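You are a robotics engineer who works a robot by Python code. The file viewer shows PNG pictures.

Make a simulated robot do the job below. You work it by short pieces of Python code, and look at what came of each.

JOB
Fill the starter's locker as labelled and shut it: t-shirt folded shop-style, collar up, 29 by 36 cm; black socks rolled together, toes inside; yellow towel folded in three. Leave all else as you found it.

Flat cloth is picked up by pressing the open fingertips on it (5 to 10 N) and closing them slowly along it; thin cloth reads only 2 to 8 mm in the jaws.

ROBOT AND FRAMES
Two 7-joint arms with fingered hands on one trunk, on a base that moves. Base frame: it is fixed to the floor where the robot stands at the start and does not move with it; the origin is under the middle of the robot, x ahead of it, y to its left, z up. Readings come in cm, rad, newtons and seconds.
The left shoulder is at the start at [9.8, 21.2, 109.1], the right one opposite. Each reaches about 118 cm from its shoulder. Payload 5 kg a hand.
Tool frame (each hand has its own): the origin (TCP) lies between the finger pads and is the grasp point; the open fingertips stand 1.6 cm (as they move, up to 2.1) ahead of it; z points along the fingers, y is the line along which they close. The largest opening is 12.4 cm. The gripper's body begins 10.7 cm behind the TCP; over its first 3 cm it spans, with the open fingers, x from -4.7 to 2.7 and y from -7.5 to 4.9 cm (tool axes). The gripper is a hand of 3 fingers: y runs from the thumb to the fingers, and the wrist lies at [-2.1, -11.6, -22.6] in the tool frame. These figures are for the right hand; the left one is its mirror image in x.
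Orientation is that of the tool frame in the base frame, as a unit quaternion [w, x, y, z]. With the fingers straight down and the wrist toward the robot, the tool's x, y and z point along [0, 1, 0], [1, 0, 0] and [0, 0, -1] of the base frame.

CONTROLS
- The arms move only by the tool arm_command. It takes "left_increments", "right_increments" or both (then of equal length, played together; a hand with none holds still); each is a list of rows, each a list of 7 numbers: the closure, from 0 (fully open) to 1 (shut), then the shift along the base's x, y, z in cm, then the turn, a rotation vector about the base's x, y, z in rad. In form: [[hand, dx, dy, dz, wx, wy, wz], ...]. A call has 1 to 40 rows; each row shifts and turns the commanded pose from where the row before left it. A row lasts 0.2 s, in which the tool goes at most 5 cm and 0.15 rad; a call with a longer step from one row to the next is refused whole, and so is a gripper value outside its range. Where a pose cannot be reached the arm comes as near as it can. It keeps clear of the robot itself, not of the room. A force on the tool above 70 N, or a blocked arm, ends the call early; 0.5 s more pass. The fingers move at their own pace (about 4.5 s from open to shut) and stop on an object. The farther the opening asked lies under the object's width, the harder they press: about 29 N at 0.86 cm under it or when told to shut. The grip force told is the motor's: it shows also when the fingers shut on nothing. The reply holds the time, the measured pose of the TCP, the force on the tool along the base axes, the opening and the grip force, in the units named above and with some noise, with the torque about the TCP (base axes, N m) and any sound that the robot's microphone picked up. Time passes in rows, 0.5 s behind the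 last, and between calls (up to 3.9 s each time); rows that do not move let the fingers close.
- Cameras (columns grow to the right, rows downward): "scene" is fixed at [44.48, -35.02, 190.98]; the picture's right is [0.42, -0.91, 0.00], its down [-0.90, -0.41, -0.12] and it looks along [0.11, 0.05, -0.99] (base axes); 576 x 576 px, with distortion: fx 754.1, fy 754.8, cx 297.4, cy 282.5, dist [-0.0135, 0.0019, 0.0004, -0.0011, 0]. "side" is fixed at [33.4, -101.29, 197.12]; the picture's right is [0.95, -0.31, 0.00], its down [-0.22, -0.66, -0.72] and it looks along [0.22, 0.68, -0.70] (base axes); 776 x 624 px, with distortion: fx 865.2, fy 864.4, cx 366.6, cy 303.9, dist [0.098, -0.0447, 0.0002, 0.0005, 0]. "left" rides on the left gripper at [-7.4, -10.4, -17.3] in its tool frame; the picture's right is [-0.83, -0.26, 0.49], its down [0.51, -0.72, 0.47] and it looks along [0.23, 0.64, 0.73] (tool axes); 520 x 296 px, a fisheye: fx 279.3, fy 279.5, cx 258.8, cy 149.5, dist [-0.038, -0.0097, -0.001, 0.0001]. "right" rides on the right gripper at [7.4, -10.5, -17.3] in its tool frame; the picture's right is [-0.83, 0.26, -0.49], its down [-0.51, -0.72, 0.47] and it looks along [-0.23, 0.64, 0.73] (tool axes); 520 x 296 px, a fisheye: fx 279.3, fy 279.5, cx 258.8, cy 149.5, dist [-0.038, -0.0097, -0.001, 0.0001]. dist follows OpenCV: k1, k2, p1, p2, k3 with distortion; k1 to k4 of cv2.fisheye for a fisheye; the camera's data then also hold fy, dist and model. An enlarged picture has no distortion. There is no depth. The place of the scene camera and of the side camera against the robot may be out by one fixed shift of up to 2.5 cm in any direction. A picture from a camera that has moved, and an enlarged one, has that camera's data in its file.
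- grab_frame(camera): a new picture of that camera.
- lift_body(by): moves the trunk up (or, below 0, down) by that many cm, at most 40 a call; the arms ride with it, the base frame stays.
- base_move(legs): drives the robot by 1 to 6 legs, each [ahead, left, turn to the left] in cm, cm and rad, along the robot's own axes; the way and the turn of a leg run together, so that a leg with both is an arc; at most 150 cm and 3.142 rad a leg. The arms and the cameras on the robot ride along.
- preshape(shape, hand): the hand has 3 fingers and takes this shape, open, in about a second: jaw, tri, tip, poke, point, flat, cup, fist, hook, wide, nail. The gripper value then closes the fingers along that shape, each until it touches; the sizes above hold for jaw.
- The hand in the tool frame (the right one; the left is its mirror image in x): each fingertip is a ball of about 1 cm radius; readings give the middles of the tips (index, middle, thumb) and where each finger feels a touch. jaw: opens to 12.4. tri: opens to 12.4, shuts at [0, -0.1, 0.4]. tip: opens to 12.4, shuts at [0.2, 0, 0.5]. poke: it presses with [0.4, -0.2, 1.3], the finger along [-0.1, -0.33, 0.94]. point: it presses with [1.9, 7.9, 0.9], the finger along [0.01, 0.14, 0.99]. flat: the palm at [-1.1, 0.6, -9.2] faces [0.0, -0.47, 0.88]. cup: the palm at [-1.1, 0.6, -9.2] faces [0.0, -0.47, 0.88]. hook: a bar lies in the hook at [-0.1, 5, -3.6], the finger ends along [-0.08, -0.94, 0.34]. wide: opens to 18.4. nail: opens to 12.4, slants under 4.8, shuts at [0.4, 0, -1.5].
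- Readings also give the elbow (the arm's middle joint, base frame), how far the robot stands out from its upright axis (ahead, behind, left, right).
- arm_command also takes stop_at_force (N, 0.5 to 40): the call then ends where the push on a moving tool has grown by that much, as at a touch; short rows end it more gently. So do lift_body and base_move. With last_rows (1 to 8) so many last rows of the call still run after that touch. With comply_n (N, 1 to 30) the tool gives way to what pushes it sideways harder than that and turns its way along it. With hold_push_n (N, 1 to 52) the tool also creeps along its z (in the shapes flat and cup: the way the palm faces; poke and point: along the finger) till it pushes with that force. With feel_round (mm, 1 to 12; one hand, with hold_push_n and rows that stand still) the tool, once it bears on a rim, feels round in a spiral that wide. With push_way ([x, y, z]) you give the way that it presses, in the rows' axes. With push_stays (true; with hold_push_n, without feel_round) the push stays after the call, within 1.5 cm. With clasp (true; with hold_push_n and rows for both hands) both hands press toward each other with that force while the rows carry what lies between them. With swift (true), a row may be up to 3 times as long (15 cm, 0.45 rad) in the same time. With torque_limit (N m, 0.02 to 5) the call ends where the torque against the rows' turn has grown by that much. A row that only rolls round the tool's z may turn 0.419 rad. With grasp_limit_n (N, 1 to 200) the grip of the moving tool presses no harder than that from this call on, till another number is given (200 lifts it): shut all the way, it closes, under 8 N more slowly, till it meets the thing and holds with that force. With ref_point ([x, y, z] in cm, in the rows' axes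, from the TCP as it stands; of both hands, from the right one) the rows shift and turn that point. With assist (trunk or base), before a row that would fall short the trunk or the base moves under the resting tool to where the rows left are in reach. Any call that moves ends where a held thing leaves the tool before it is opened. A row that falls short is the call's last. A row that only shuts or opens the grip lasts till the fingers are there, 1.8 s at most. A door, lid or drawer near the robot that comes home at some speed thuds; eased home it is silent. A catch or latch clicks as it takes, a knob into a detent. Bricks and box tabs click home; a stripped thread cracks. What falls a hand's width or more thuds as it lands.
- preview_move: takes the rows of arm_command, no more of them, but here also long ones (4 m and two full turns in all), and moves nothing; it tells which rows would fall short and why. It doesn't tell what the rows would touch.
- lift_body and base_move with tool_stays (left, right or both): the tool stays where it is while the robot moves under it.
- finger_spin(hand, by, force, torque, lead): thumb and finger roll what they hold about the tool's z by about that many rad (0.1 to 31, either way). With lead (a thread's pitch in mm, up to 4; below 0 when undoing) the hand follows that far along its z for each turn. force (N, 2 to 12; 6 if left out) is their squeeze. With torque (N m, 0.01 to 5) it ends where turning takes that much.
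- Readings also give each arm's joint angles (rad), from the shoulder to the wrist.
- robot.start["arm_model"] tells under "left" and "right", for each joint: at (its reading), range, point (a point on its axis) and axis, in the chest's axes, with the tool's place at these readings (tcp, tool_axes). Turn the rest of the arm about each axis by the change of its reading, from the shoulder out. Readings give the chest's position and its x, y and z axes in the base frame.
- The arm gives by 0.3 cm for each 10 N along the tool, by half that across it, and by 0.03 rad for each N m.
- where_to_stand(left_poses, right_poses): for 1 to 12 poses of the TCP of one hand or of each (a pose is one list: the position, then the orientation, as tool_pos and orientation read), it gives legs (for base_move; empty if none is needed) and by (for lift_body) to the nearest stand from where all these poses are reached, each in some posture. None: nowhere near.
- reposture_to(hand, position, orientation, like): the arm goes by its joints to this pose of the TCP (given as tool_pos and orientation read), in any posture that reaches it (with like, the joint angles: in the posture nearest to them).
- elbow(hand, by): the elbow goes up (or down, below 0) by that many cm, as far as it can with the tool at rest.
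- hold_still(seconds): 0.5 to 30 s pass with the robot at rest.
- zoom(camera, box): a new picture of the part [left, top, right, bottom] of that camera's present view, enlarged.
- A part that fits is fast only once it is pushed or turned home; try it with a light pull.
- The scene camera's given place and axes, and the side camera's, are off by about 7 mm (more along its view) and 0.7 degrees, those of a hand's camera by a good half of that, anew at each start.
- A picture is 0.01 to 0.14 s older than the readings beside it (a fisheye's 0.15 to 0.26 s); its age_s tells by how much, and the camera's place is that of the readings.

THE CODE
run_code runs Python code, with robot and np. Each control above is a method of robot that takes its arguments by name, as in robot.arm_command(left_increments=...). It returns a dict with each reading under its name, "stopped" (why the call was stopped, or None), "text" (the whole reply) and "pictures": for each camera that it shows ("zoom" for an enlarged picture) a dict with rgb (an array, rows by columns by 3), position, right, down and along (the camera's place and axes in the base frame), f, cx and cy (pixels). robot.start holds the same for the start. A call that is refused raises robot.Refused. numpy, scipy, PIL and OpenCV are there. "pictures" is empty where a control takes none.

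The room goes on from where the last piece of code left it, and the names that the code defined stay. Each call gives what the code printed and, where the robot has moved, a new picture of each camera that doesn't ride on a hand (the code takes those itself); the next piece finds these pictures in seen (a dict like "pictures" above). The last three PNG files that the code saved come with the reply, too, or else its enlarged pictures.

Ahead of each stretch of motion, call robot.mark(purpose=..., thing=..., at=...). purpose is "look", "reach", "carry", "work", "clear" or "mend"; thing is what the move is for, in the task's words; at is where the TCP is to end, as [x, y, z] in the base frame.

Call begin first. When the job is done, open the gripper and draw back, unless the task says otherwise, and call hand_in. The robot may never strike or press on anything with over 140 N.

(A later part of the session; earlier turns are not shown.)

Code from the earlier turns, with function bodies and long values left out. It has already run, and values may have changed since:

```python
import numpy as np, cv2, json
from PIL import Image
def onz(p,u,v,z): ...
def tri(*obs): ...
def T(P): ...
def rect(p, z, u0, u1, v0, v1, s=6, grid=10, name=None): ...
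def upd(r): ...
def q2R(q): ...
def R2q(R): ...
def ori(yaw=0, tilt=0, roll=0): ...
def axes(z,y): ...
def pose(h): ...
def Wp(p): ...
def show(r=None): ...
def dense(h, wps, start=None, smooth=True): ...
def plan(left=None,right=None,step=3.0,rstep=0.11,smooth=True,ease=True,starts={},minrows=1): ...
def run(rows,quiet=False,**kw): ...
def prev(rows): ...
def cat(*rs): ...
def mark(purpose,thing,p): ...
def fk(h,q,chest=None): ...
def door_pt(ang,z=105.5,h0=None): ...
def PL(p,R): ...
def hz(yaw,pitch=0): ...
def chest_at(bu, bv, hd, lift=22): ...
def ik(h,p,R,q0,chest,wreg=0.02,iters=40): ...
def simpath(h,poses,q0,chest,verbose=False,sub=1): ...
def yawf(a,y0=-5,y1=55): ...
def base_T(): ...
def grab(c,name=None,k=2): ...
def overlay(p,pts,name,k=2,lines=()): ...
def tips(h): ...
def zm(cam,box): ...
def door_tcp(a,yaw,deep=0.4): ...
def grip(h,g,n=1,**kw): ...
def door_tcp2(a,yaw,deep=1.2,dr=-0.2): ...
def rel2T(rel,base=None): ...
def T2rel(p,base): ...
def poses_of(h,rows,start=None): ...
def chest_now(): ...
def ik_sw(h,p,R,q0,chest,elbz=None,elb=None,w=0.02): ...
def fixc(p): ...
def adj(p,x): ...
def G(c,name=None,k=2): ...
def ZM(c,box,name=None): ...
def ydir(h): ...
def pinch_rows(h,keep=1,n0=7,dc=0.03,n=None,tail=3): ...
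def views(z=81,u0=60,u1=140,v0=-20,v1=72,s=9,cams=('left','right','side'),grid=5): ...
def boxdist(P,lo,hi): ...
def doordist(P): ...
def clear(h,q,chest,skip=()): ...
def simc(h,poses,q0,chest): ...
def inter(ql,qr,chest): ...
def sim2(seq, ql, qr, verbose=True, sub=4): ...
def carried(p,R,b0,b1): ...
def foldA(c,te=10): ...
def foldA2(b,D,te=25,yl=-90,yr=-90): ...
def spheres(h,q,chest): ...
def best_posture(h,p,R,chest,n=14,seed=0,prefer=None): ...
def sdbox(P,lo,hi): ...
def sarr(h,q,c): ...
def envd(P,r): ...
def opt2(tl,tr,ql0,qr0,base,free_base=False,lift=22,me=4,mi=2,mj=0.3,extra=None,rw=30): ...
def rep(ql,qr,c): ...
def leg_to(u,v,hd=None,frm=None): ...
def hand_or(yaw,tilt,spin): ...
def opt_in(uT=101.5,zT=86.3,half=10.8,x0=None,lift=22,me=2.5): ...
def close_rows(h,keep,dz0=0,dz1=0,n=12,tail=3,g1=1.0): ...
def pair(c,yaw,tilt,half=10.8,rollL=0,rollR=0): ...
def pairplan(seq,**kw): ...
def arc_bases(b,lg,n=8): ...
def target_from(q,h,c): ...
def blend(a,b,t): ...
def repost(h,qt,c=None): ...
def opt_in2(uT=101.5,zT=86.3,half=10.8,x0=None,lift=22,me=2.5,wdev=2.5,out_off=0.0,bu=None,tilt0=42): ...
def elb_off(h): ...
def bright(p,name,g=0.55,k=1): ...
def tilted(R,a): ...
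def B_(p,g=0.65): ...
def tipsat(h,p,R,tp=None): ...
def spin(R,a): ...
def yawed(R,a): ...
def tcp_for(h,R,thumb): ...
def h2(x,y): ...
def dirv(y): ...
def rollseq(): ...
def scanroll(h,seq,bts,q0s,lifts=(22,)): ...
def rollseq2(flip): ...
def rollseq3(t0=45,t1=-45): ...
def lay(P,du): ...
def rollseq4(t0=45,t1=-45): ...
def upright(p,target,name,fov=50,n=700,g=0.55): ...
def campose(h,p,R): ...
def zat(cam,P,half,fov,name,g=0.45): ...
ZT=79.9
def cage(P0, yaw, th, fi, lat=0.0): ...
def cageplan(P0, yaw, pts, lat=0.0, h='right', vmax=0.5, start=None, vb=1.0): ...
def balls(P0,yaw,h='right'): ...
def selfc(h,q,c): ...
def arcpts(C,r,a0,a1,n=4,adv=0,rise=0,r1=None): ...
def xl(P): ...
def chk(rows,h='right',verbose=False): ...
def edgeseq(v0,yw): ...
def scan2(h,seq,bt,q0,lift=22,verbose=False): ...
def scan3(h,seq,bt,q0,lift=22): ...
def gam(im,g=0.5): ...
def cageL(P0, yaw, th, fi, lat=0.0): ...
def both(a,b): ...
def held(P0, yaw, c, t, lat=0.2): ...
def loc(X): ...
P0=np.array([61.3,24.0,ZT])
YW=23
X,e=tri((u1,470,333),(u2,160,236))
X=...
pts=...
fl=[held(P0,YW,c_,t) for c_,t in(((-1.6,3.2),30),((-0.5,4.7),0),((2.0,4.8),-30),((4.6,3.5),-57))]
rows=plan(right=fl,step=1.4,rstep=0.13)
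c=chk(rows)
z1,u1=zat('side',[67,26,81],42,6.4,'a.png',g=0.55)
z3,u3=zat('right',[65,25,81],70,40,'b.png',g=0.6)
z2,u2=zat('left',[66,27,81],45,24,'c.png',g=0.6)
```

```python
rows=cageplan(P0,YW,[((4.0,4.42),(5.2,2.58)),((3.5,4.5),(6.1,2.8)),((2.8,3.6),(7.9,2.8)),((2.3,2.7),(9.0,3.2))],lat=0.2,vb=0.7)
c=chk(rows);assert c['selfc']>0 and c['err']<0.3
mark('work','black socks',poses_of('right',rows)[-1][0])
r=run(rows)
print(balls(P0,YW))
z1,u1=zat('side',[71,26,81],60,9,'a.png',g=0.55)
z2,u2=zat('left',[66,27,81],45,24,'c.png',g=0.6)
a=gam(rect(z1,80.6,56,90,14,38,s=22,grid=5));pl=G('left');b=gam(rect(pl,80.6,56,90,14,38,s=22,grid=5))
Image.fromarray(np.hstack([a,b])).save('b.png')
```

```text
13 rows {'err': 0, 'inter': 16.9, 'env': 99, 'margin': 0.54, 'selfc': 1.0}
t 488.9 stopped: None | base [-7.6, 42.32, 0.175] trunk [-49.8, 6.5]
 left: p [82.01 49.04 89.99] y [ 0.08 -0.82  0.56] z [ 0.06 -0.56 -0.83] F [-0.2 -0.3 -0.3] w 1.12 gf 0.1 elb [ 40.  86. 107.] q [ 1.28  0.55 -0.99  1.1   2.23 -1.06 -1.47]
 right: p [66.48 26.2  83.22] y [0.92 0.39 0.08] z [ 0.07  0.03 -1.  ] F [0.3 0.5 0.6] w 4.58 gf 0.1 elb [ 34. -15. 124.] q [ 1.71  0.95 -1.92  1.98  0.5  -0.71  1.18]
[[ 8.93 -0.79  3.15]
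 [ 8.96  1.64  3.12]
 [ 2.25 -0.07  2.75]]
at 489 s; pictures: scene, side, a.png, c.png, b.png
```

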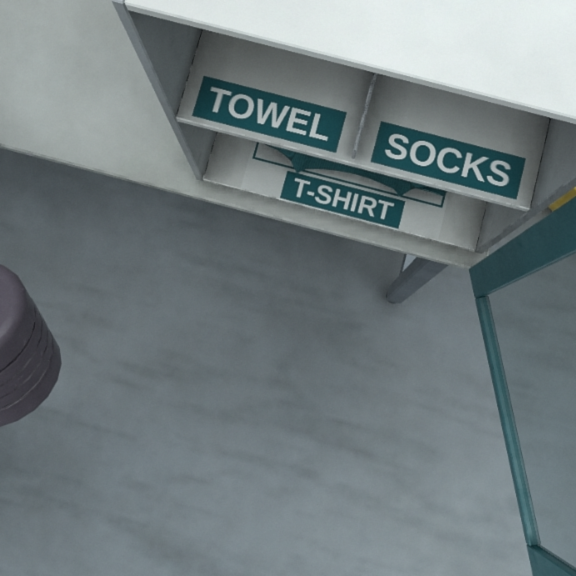

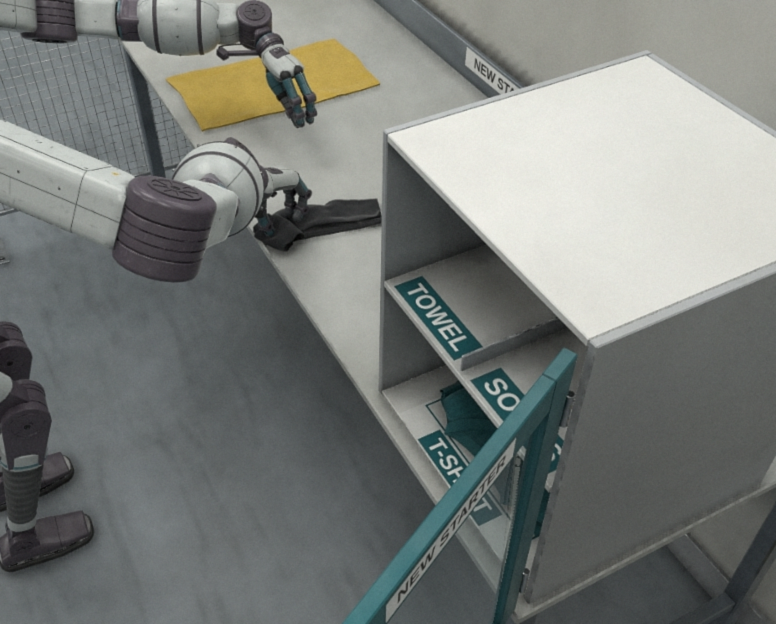

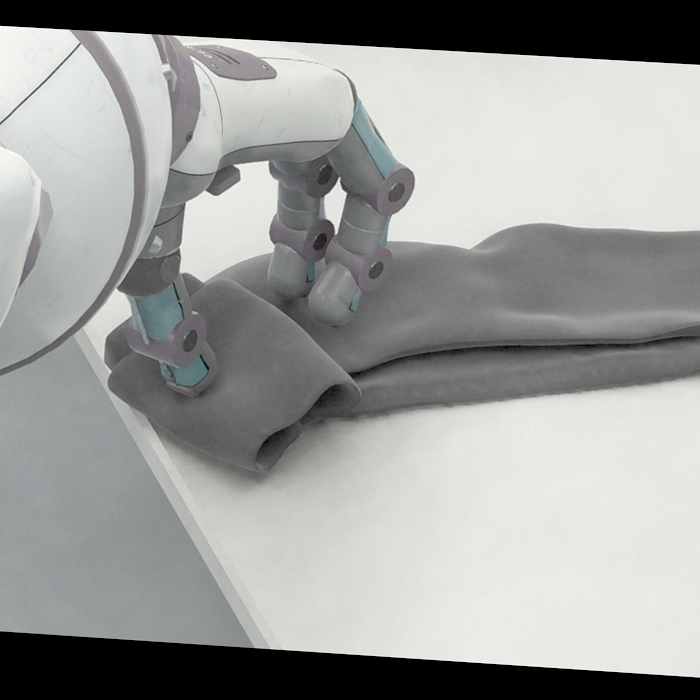

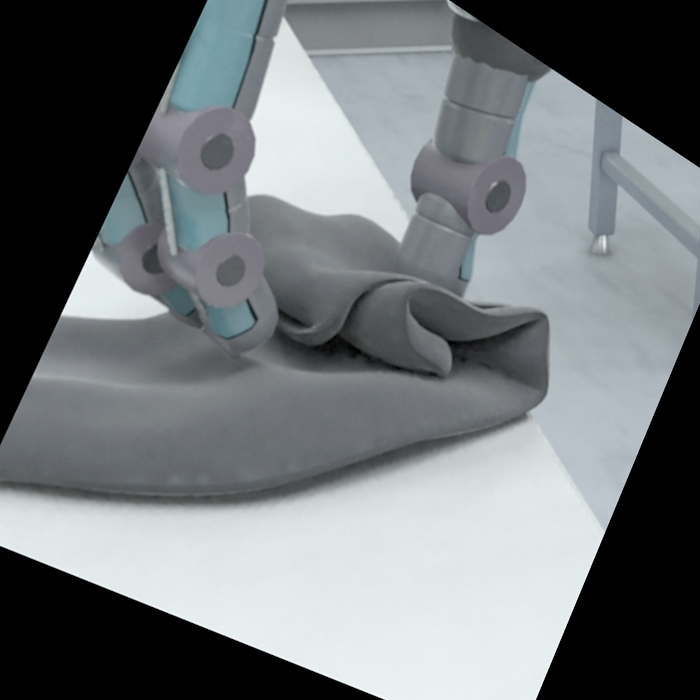

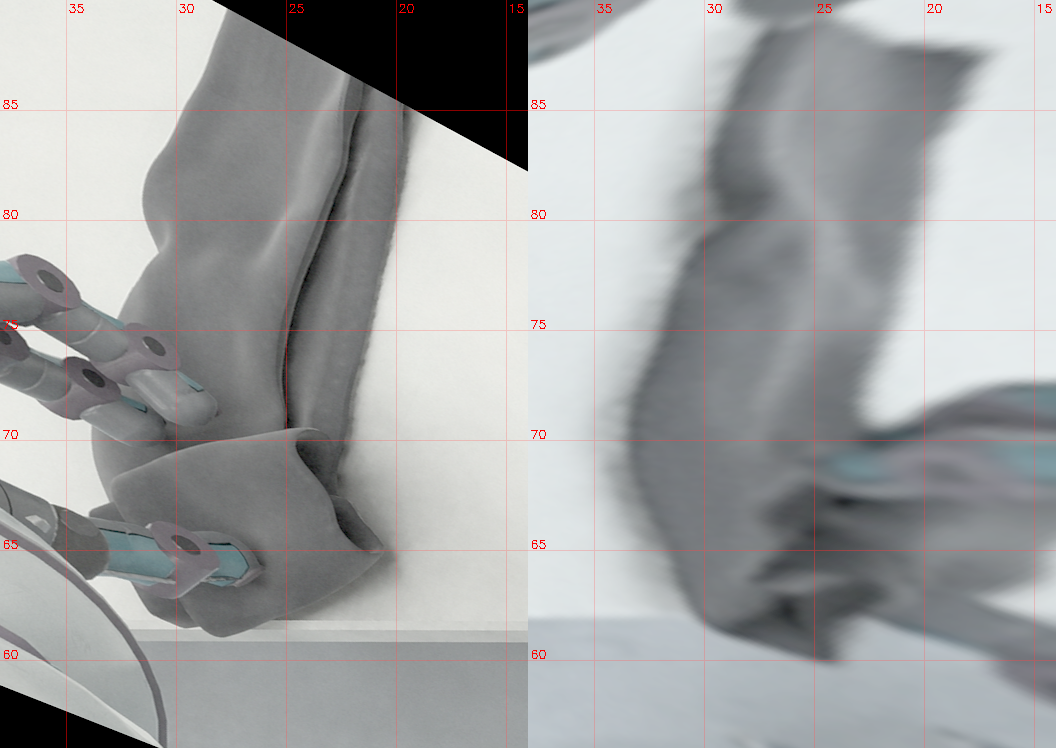

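```python
pts=[((2.3,2.7),(9.0,3.2)),((2.2,2.7),(8.0,5.0)),((2.1,2.7),(5.0,4.9)),((1.8,2.8),(4.9,3.2)),((1.0,3.0),(5.0,2.15)),((-4.0,1.7),(2.2,2.1)),((-5.3,-1.6),(0.7,2.1)),((-3.2,-2.6),(0.5,2.1))]
rows=cageplan(P0,YW,pts,lat=0.4,vb=0.9)
c=chk(rows);assert c['selfc']>0 and c['err']<0.3
mark('work','black socks',poses_of('right',rows)[-1][0])
r=run(rows)
print(balls(P0,YW))
z1,u1=zat('side',[66,25,80],48,7.2,'a.png',g=0.55)
z3,u3=zat('right',[60,24,80],60,35,'b.png',g=0.6)
z2,u2=zat('left',[63,26,80],36,18,'c.png',g=0.6)
```

```text
31 rows {'err': 0, 'inter': 25.1, 'env': 99, 'margin': 0.38, 'selfc': 1.0}
t 495.5 stopped: None | base [-7.6, 42.32, 0.175] trunk [-49.8, 6.5]
 left: p [82.02 49.03 90.01] y [ 0.08 -0.82  0.56] z [ 0.06 -0.56 -0.83] F [ 0.1 -0.2 -0.5] w 1.12 gf 0.0 elb [ 40.  86. 107.] q [ 1.28  0.54 -0.99  1.09  2.24 -1.06 -1.47]
 right: p [59.87 23.11 79.97] y [0.57 0.25 0.78] z [ 0.72  0.31 -0.62] F [0.4 0.6 6.2] w 4.19 gf 5.5 elb [ 19. -19. 111.] q [ 0.96  1.1  -1.56  1.95 -1.37 -0.85  2.34]
[[ 0.55 -0.52  2.18]
 [ 0.65  1.87  2.29]
 [-3.13  0.23 -2.3 ]]
at 495 s; pictures: scene, side, a.png, b.png, c.png
```

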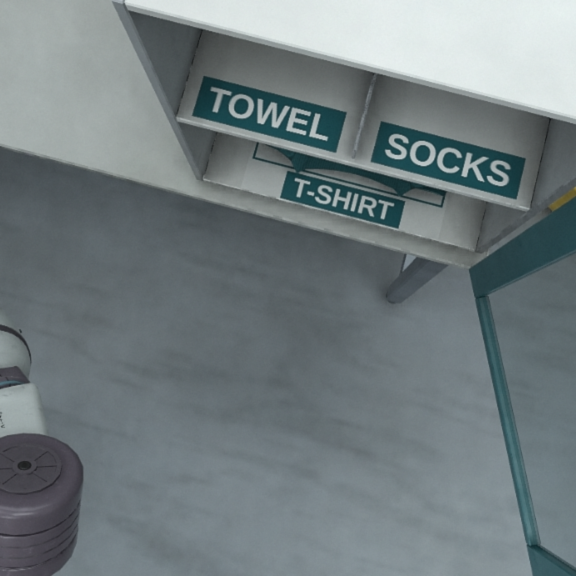

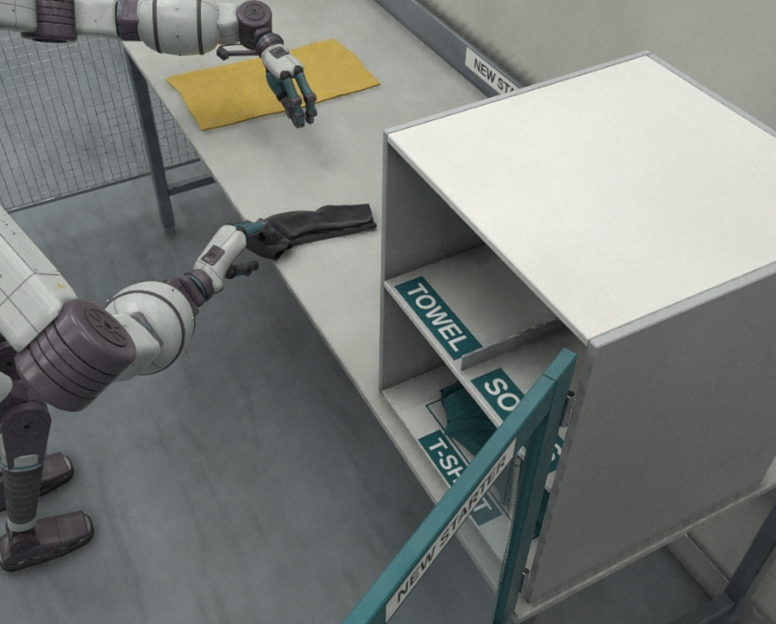

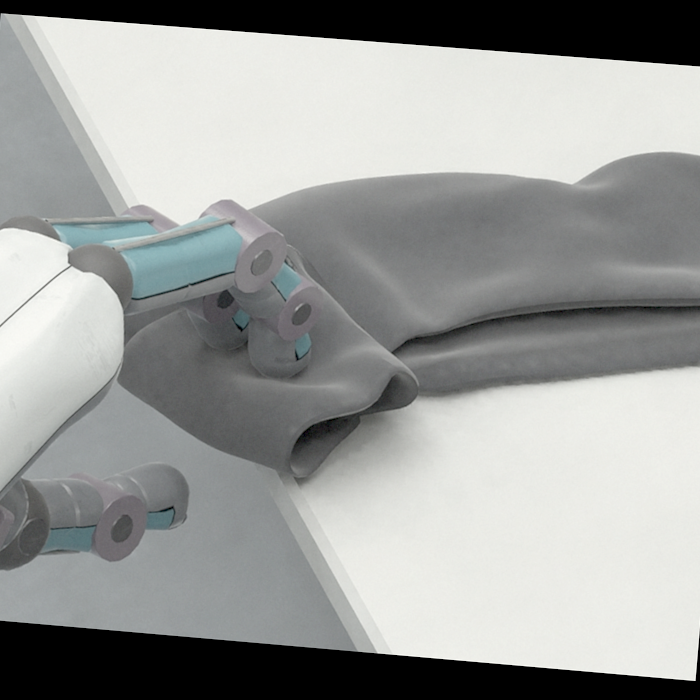

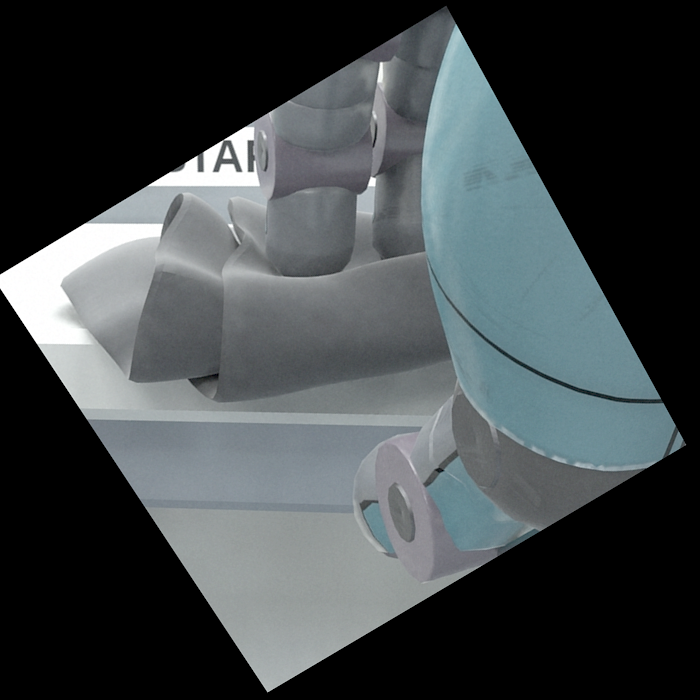

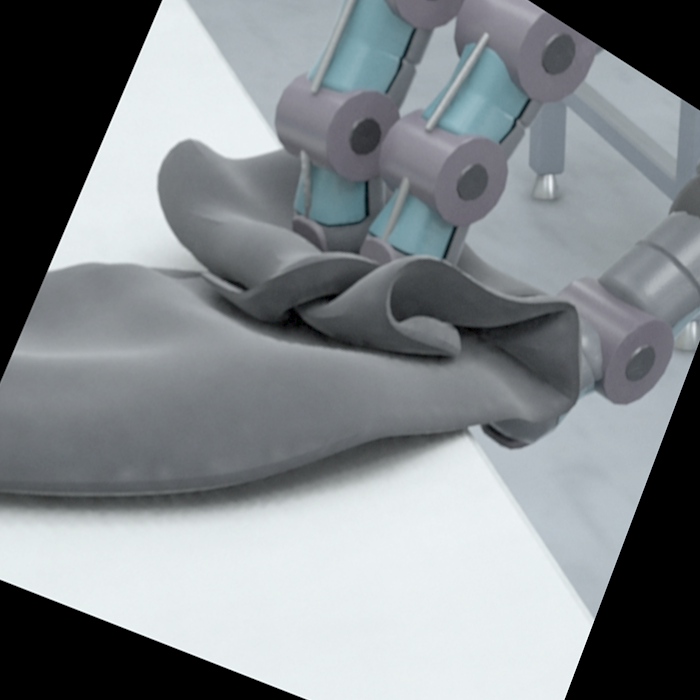

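```python
X,e=tri((u1,120,372),(u3,218,400));print('B left corner',T(X).round(2),loc(X),e)
X,e=tri((u1,412,385),(u2,175,165));print('B front right',T(X).round(2),loc(X),e)
for nm,xy,z in(('B right corner',(297,477),80.1),('fold mid',(215,445),79.9)): X=onz(u1,*xy,z);print(nm,T(X).round(2),loc(X))
for nm,xy,z in(('front left B',(250,318),81.3),('front left A',(305,318),81.3)): X=onz(u2,*xy,z);print(nm,T(X).round(2),loc(X))
pts=[((-3.2,-2.6),(0.5,2.1)),((-1.7,-2.4),(0.45,2.1)),((-1.45,-0.7),(0.35,2.15)),((-1.45,0.15),(0.05,2.3))]
rows=cageplan(P0,YW,pts,lat=0.4,vb=0.7)
rows['right_increments']+=[[1,0,0,0,0,0,0]]*4
c=chk(rows);assert c['selfc']>0 and c['err']<0.3
mark('work','black socks',poses_of('right',rows)[-1][0])
r=run(rows,grasp_limit_n=12)
print(balls(P0,YW))
z1,u1=zat('side',[71,24,80],62,9.5,'a.png',g=0.55)
z2,u2=zat('left',[63,26,80],36,18,'c.png',g=0.6)
a=gam(rect(z1,80.6,55,89,14,38,s=22,grid=5));pl=G('left');b=gam(rect(pl,80.6,55,89,14,38,s=22,grid=5))
Image.fromarray(np.hstack([a,b])).save('b.png')
```

```text
B left corner [58.66 26.6  79.47] [-1.42 -3.42 -0.43] [0.39, 0.39]
B front right [65.94 20.   82.35] [2.71 5.49 2.45] [0.29, 0.29]
B right corner [62.12 19.53 80.1 ] [-0.99  4.43  0.2 ]
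fold mid [60.27 22.16 79.9 ] [-1.67  1.29  0.  ]
front left B [65.26 26.9  81.3 ] [ 4.78 -1.12  1.4 ]
front left A [64.19 27.15 81.3 ] [ 3.89 -1.77  1.4 ]
13 rows {'err': 0, 'inter': 38.8, 'env': 99, 'margin': 0.48, 'selfc': 1.0}
t 498.6 stopped: None | base [-7.6, 42.33, 0.175] trunk [-49.8, 6.5]
 left: p [82.02 49.07 89.98] y [ 0.08 -0.82  0.56] z [ 0.06 -0.56 -0.83] F [-0.  -0.2 -0.5] w 1.12 gf 0.0 elb [ 40.  86. 107.] q [ 1.28  0.54 -0.99  1.09  2.24 -1.06 -1.47]
 right: p [60.31 23.44 81.39] y [0.53 0.22 0.82] z [ 0.76  0.32 -0.57] F [-0.2  1.6  4.8] w 1.19 gf 11.9 elb [ 19. -19. 110.] q [ 0.94  1.1  -1.53  1.95 -1.42 -0.88  2.37]
[[ 0.04 -0.64  2.4 ]
 [-0.01  1.62  2.56]
 [-1.68  0.    0.42]]
at 499 s; pictures: scene, side, a.png, c.png, b.png
```

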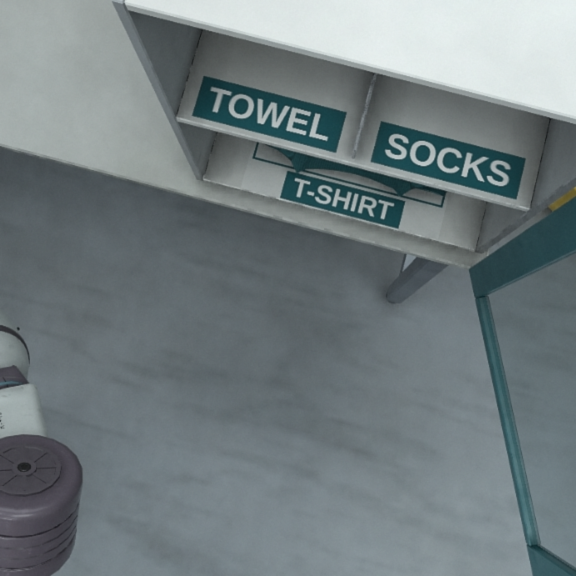

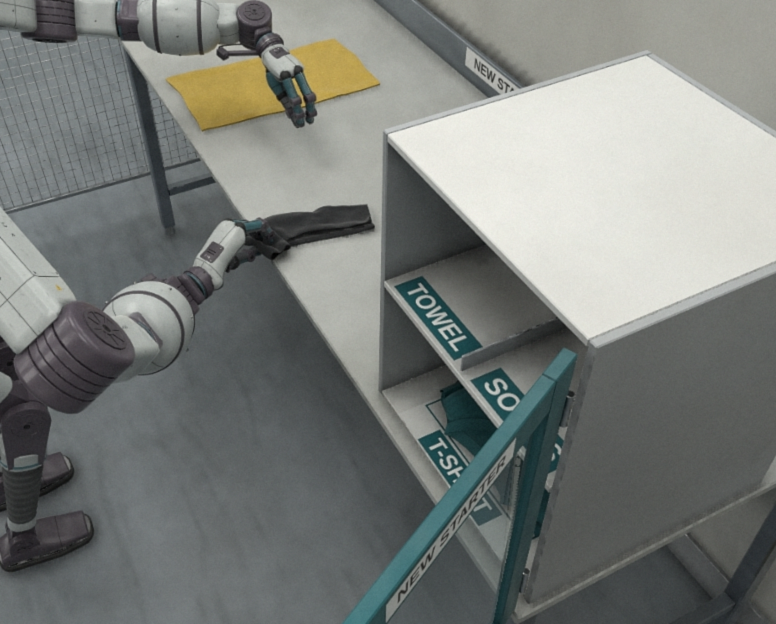

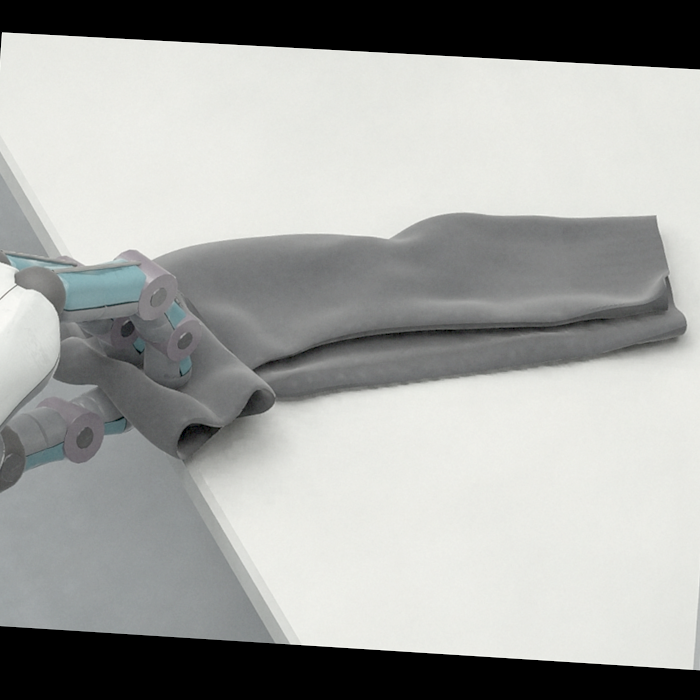

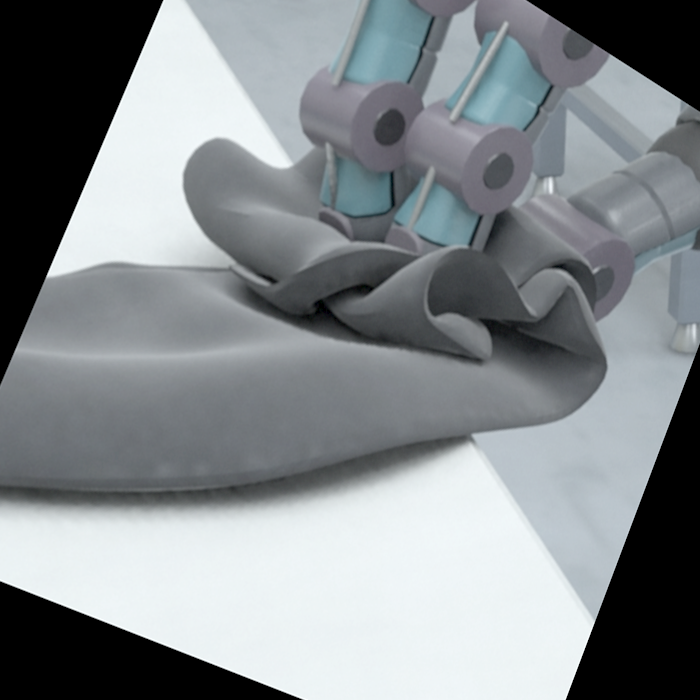

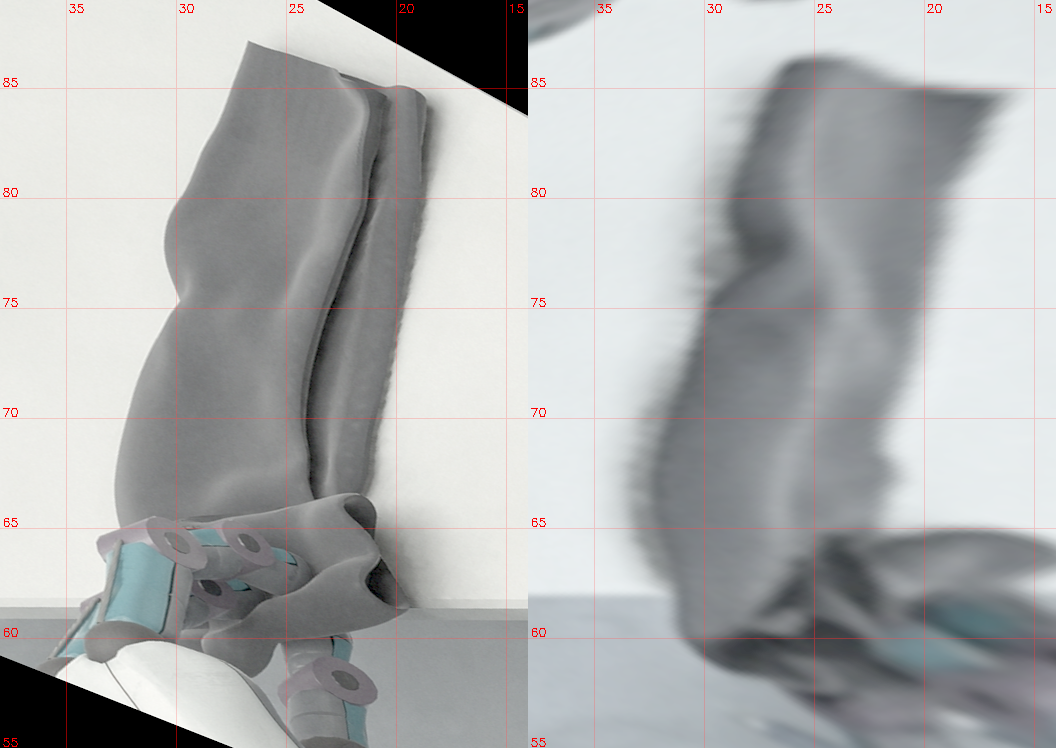

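```python
P0=np.array([61.3,24.0,ZT])
fl=[held(P0,20,(-1.0,3.4),32,0.45),held(P0,13,(0.7,5.5),2,0.3),held(P0,5,(3.4,5.6),-30,0.1),held(P0,-2,(5.9,3.9),-57,-0.4)]
print(fl[-1][0])
rows=plan(right=fl,step=1.4,rstep=0.13);c=chk(rows,verbose=True)
assert c['selfc']>0 and c['err']<0.3 and c['inter']>4
mark('work','black socks',fl[-1][0])
r=run(rows)
P0=np.array([61.3,24.6,ZT]);YW=-2
print(balls(P0,YW))
z1,u1=zat('side',[70,25,81],52,8,'a.png',g=0.55)
z3,u3=zat('right',[66,25,81],70,40,'b.png',g=0.6)
z2,u2=zat('left',[66,27,81],45,24,'c.png',g=0.6)
```

```text
[67.57 24.38 84.03]
17 rows {'err': 0, 'inter': 16.9, 'env': 4.9, 'margin': 0.33, 'selfc': 1.0}
   left [82.02 49.07 89.98] q [ 1.24  0.52 -0.9   1.09  2.15 -1.1  -1.44] elb [ 40.  85. 106.] wr [ 81.8  71.4 102.2] m0.71 j5 {}
   right [67.57 24.38 84.03] q [ 1.66  0.59 -1.69  1.23  1.68 -1.52  0.67] elb [ 45.  -2. 120.] wr [ 80.1  21.8 106. ] m0.48 j6 {'table': (4.9, 'hand')}
   inter (16.9, 'hand', 'cam')
t 502.4 stopped: None | base [-7.6, 42.33, 0.175] trunk [-49.8, 6.5]
 left: p [82.05 49.08 89.95] y [ 0.08 -0.82  0.56] z [ 0.06 -0.56 -0.83] F [-0.  -0.2 -0.8] w 1.12 gf 0.1 elb [ 40.  86. 107.] q [ 1.28  0.54 -0.99  1.09  2.23 -1.06 -1.47]
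 right: p [67.58 24.39 83.93] y [ 0.54 -0.02 -0.84] z [-0.84  0.03 -0.54] F [ 1.2 -0.  -0.1] w 0.82 gf 12.2 elb [ 45.  -2. 120.] q [ 1.67  0.58 -1.71  1.23  1.69 -1.51  0.67]
[[ 6.58 -0.94  2.95]
 [ 6.7   1.54  2.72]
 [ 5.39  0.06  4.93]]
at 502 s; pictures: scene, side, a.png, b.png, c.png
```

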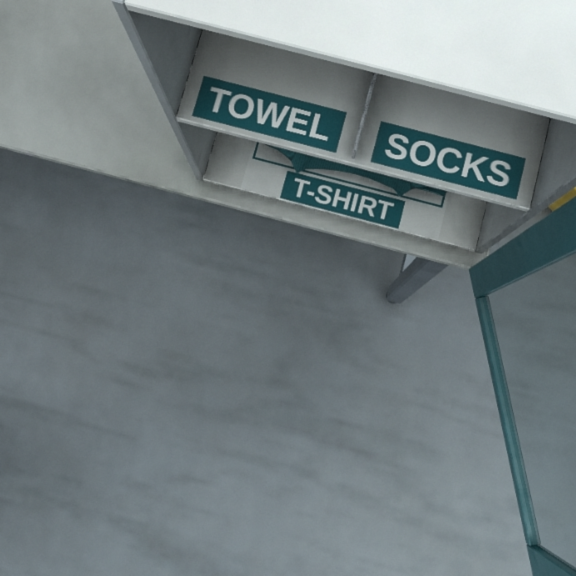

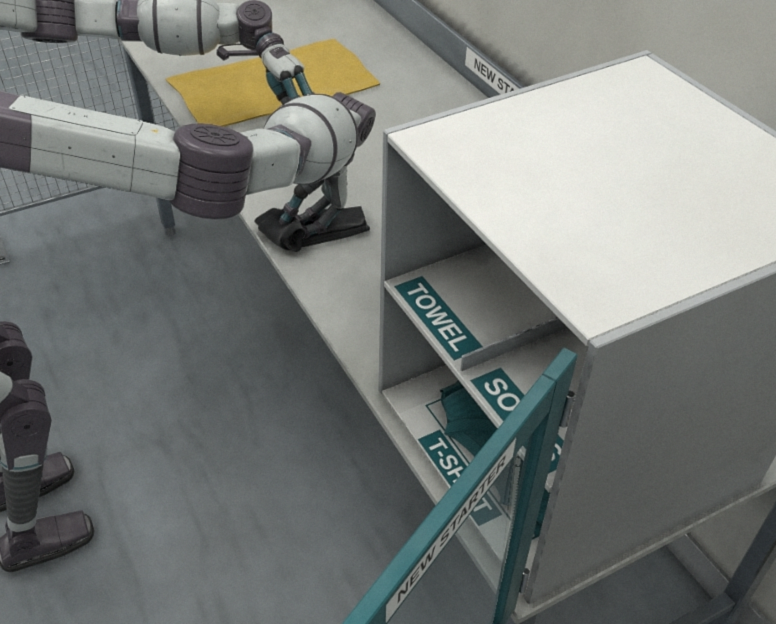

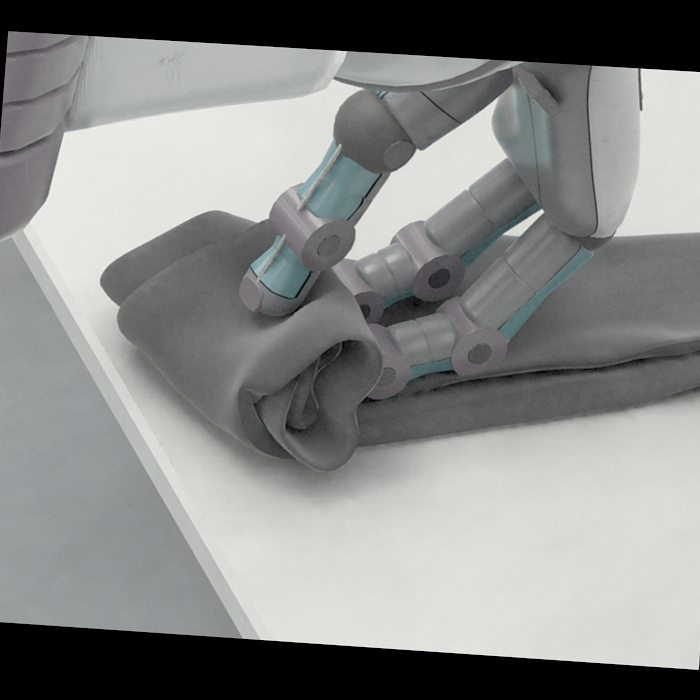

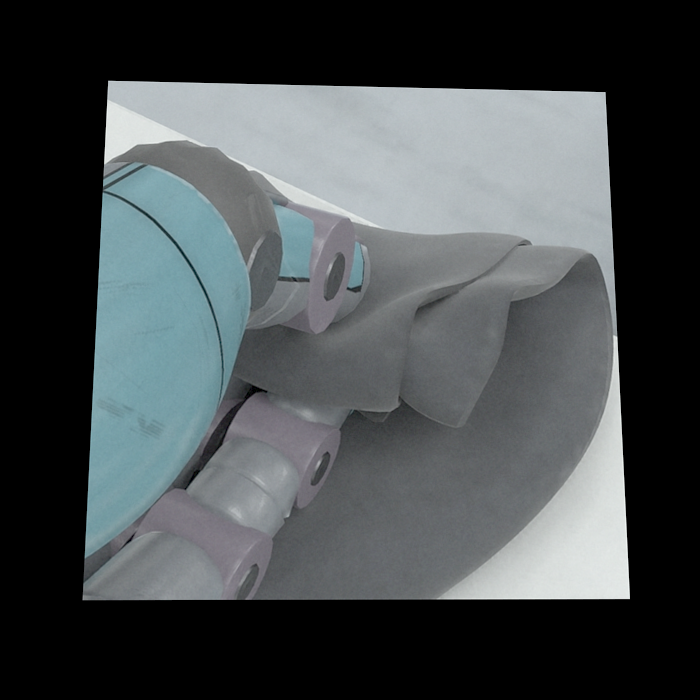

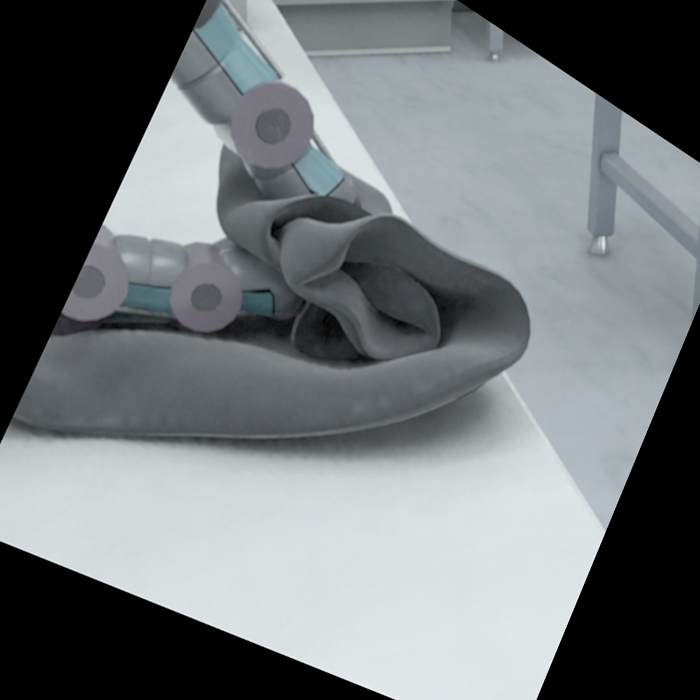

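```python
rows=cageplan(P0,YW,[((5.5,4.82),(6.7,2.98)),((5.0,5.0),(7.6,2.9)),((4.2,4.3),(9.4,2.9)),((3.6,3.6),(10.4,3.6))],lat=0.2,vb=0.7)
c=chk(rows);assert c['selfc']>0 and c['err']<0.3
mark('work','black socks',poses_of('right',rows)[-1][0])
r=run(rows)
print(balls(P0,YW))
z1,u1=zat('side',[71,25,81],56,8.5,'a.png',g=0.55)
z2,u2=zat('left',[66,27,81],45,24,'c.png',g=0.6)
z3,u3=zat('right',[66,25,81],80,45,'b.png',g=0.6)
```

```text
11 rows {'err': 0, 'inter': 17.8, 'env': 99, 'margin': 0.55, 'selfc': 1.0}
t 505.0 stopped: None | base [-7.6, 42.33, 0.175] trunk [-49.8, 6.5]
 left: p [82.02 49.05 89.99] y [ 0.08 -0.82  0.56] z [ 0.06 -0.56 -0.83] F [-0.1 -0.3 -0.7] w 1.12 gf 0.1 elb [ 40.  86. 107.] q [ 1.28  0.54 -0.99  1.09  2.24 -1.06 -1.47]
 right: p [68.32 24.33 83.92] y [ 1.   -0.03 -0.  ] z [-0.  0. -1.] F [0.6 0.4 0.4] w 4.46 gf 0.1 elb [ 36. -14. 121.] q [ 1.63  0.9  -1.77  1.96  0.56 -1.07  1.44]
[[10.31 -0.84  3.6 ]
 [10.33  1.66  3.51]
 [ 3.57  0.03  3.68]]
at 505 s; pictures: scene, side, a.png, c.png, b.png
```

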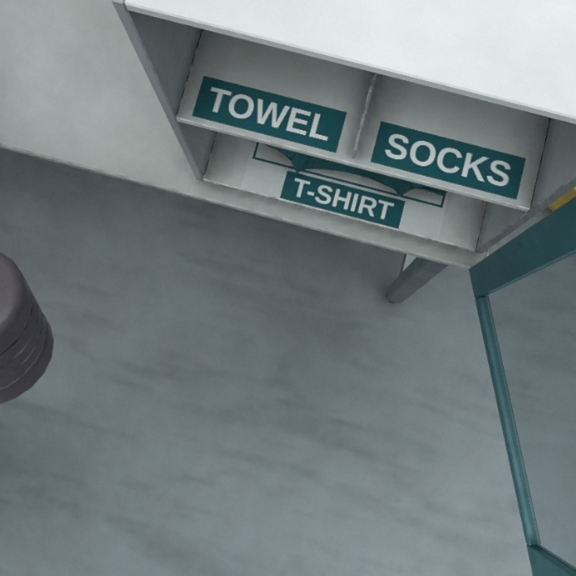

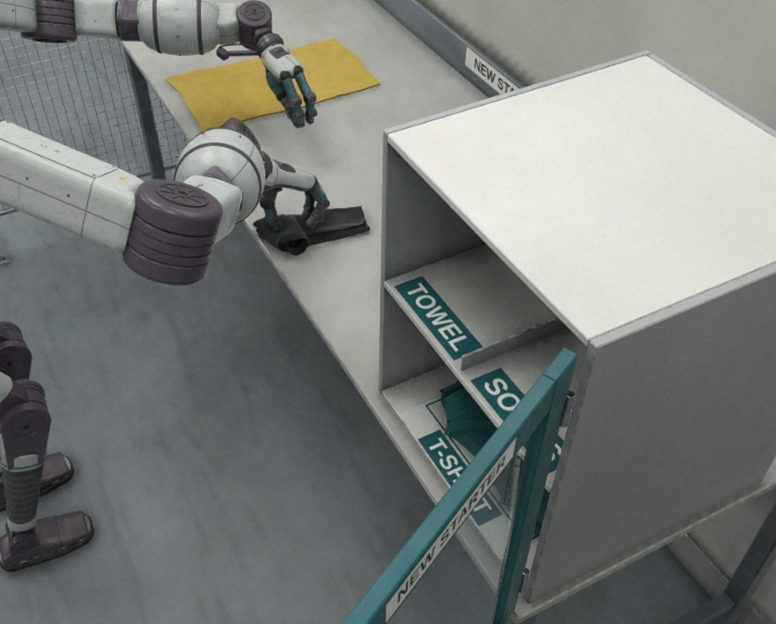

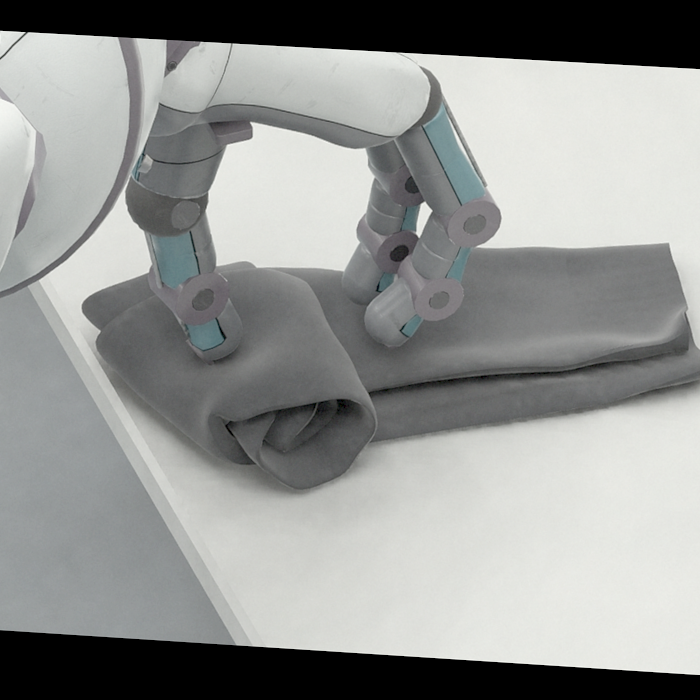

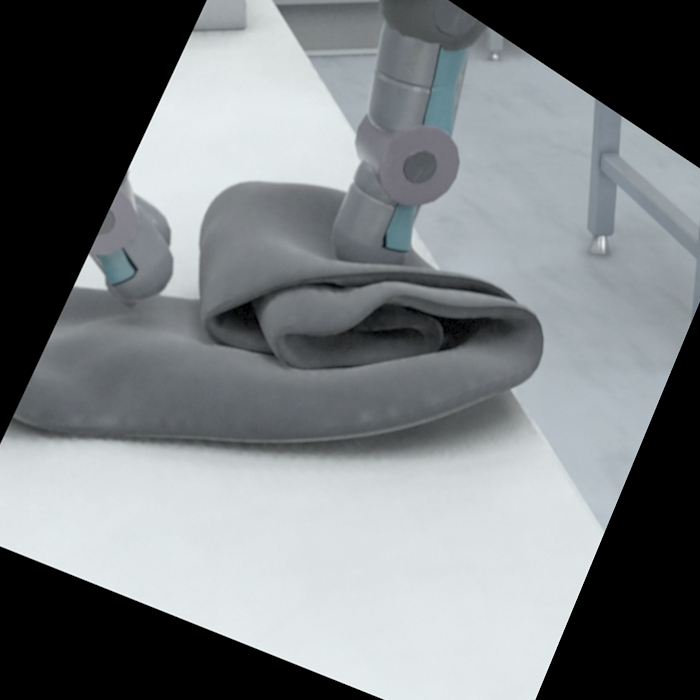

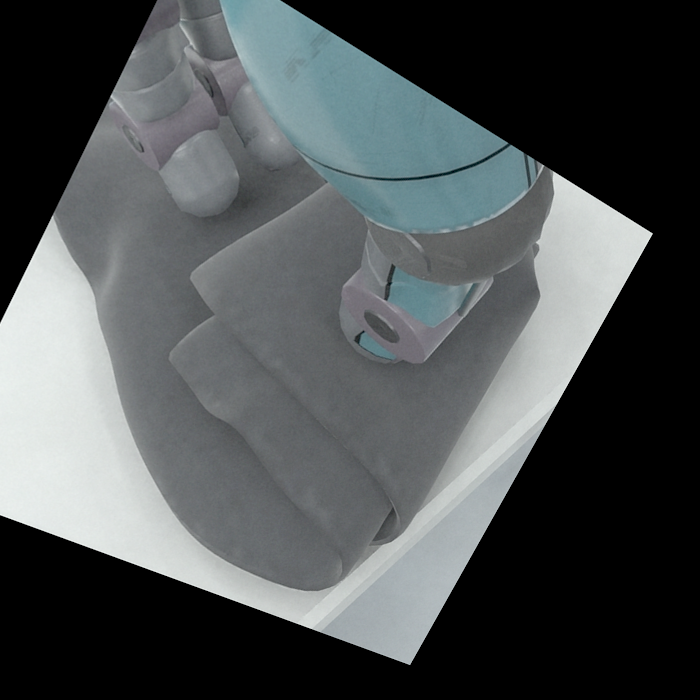

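```python
for nm,a,b in(('B rear left',(97,345),(395,535)),('B front left',(268,268),(195,275)),('A rear left',(84,305),(335,580))):
    X,e=tri((u1,*a),(u3,*b));print(nm,T(X).round(2),loc(X),e)
for nm,xy,z in(('rear right',(235,462),80.3),('front right',(374,415),82.3),('cuff A left',(668,243),80.8)): X=onz(u1,*xy,z);print(nm,T(X).round(2),loc(X))
YW=2;P0=np.array([61.3,24.1,ZT]);print(balls(P0,YW))
pts=[((3.6,3.6),(10.4,3.6)),((3.5,3.6),(9.0,5.3)),((3.3,3.6),(6.5,5.2)),((2.8,3.7),(6.3,3.7)),((1.8,4.0),(6.2,2.55)),((-3.5,2.8),(2.8,2.5)),((-5.8,-1.0),(0.6,2.5)),((-3.6,-2.6),(0.35,2.5))]
rows=cageplan(P0,YW,pts,lat=0.2,vb=0.9)
c=chk(rows);assert c['selfc']>0 and c['err']<0.3
mark('work','black socks',poses_of('right',rows)[-1][0])
r=run(rows)
print(balls(P0,YW))
z1,u1=zat('side',[67,24,80],52,8,'a.png',g=0.55)
z3,u3=zat('right',[60,24,80],70,40,'b.png',g=0.6)
z2,u2=zat('left',[63,26,80],40,20,'c.png',g=0.6)
```

```text
B rear left [61.44 27.78 82.1 ] [ 0.03 -3.19  2.2 ] [0.13, 0.13]
B front left [68.7  27.48 84.05] [ 7.29 -3.13  4.15] [0.11, 0.11]
A rear left [61.53 29.56 82.72] [ 0.06 -4.97  2.82] [0.17, 0.17]
rear right [64.68 21.22 80.3 ] [3.49 3.26 0.4 ]
front right [69.72 19.54 82.3 ] [8.59 4.76 2.4 ]
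cuff A left [85.53 26.52 80.8 ] [24.15 -2.77  0.9 ]
[[10.36 -0.62  3.6 ]
 [10.2   1.87  3.51]
 [ 3.57 -0.22  3.68]]
31 rows {'err': 0, 'inter': 25.5, 'env': 99, 'margin': 0.31, 'selfc': 1.0}
t 511.6 stopped: None | base [-7.6, 42.33, 0.175] trunk [-49.8, 6.5]
 left: p [81.99 49.07 89.97] y [ 0.08 -0.82  0.56] z [ 0.06 -0.56 -0.83] F [-0.2 -0.5 -0.8] w 1.12 gf 0.0 elb [ 40.  86. 107.] q [ 1.28  0.54 -0.99  1.09  2.24 -1.06 -1.47]
 right: p [59.38 24.03 80.14] y [0.61 0.02 0.79] z [ 0.79  0.02 -0.61] F [0.3 0.7 6.6] w 4.46 gf 0.0 elb [ 27. -15. 109.] q [ 1.16  0.94 -1.88  2.02 -1.   -1.41  2.1 ]
[[ 0.28 -0.81  2.52]
 [ 0.41  1.58  2.59]
 [-3.42  0.   -2.18]]
at 512 s; pictures: scene, side, a.png, b.png, c.png
```

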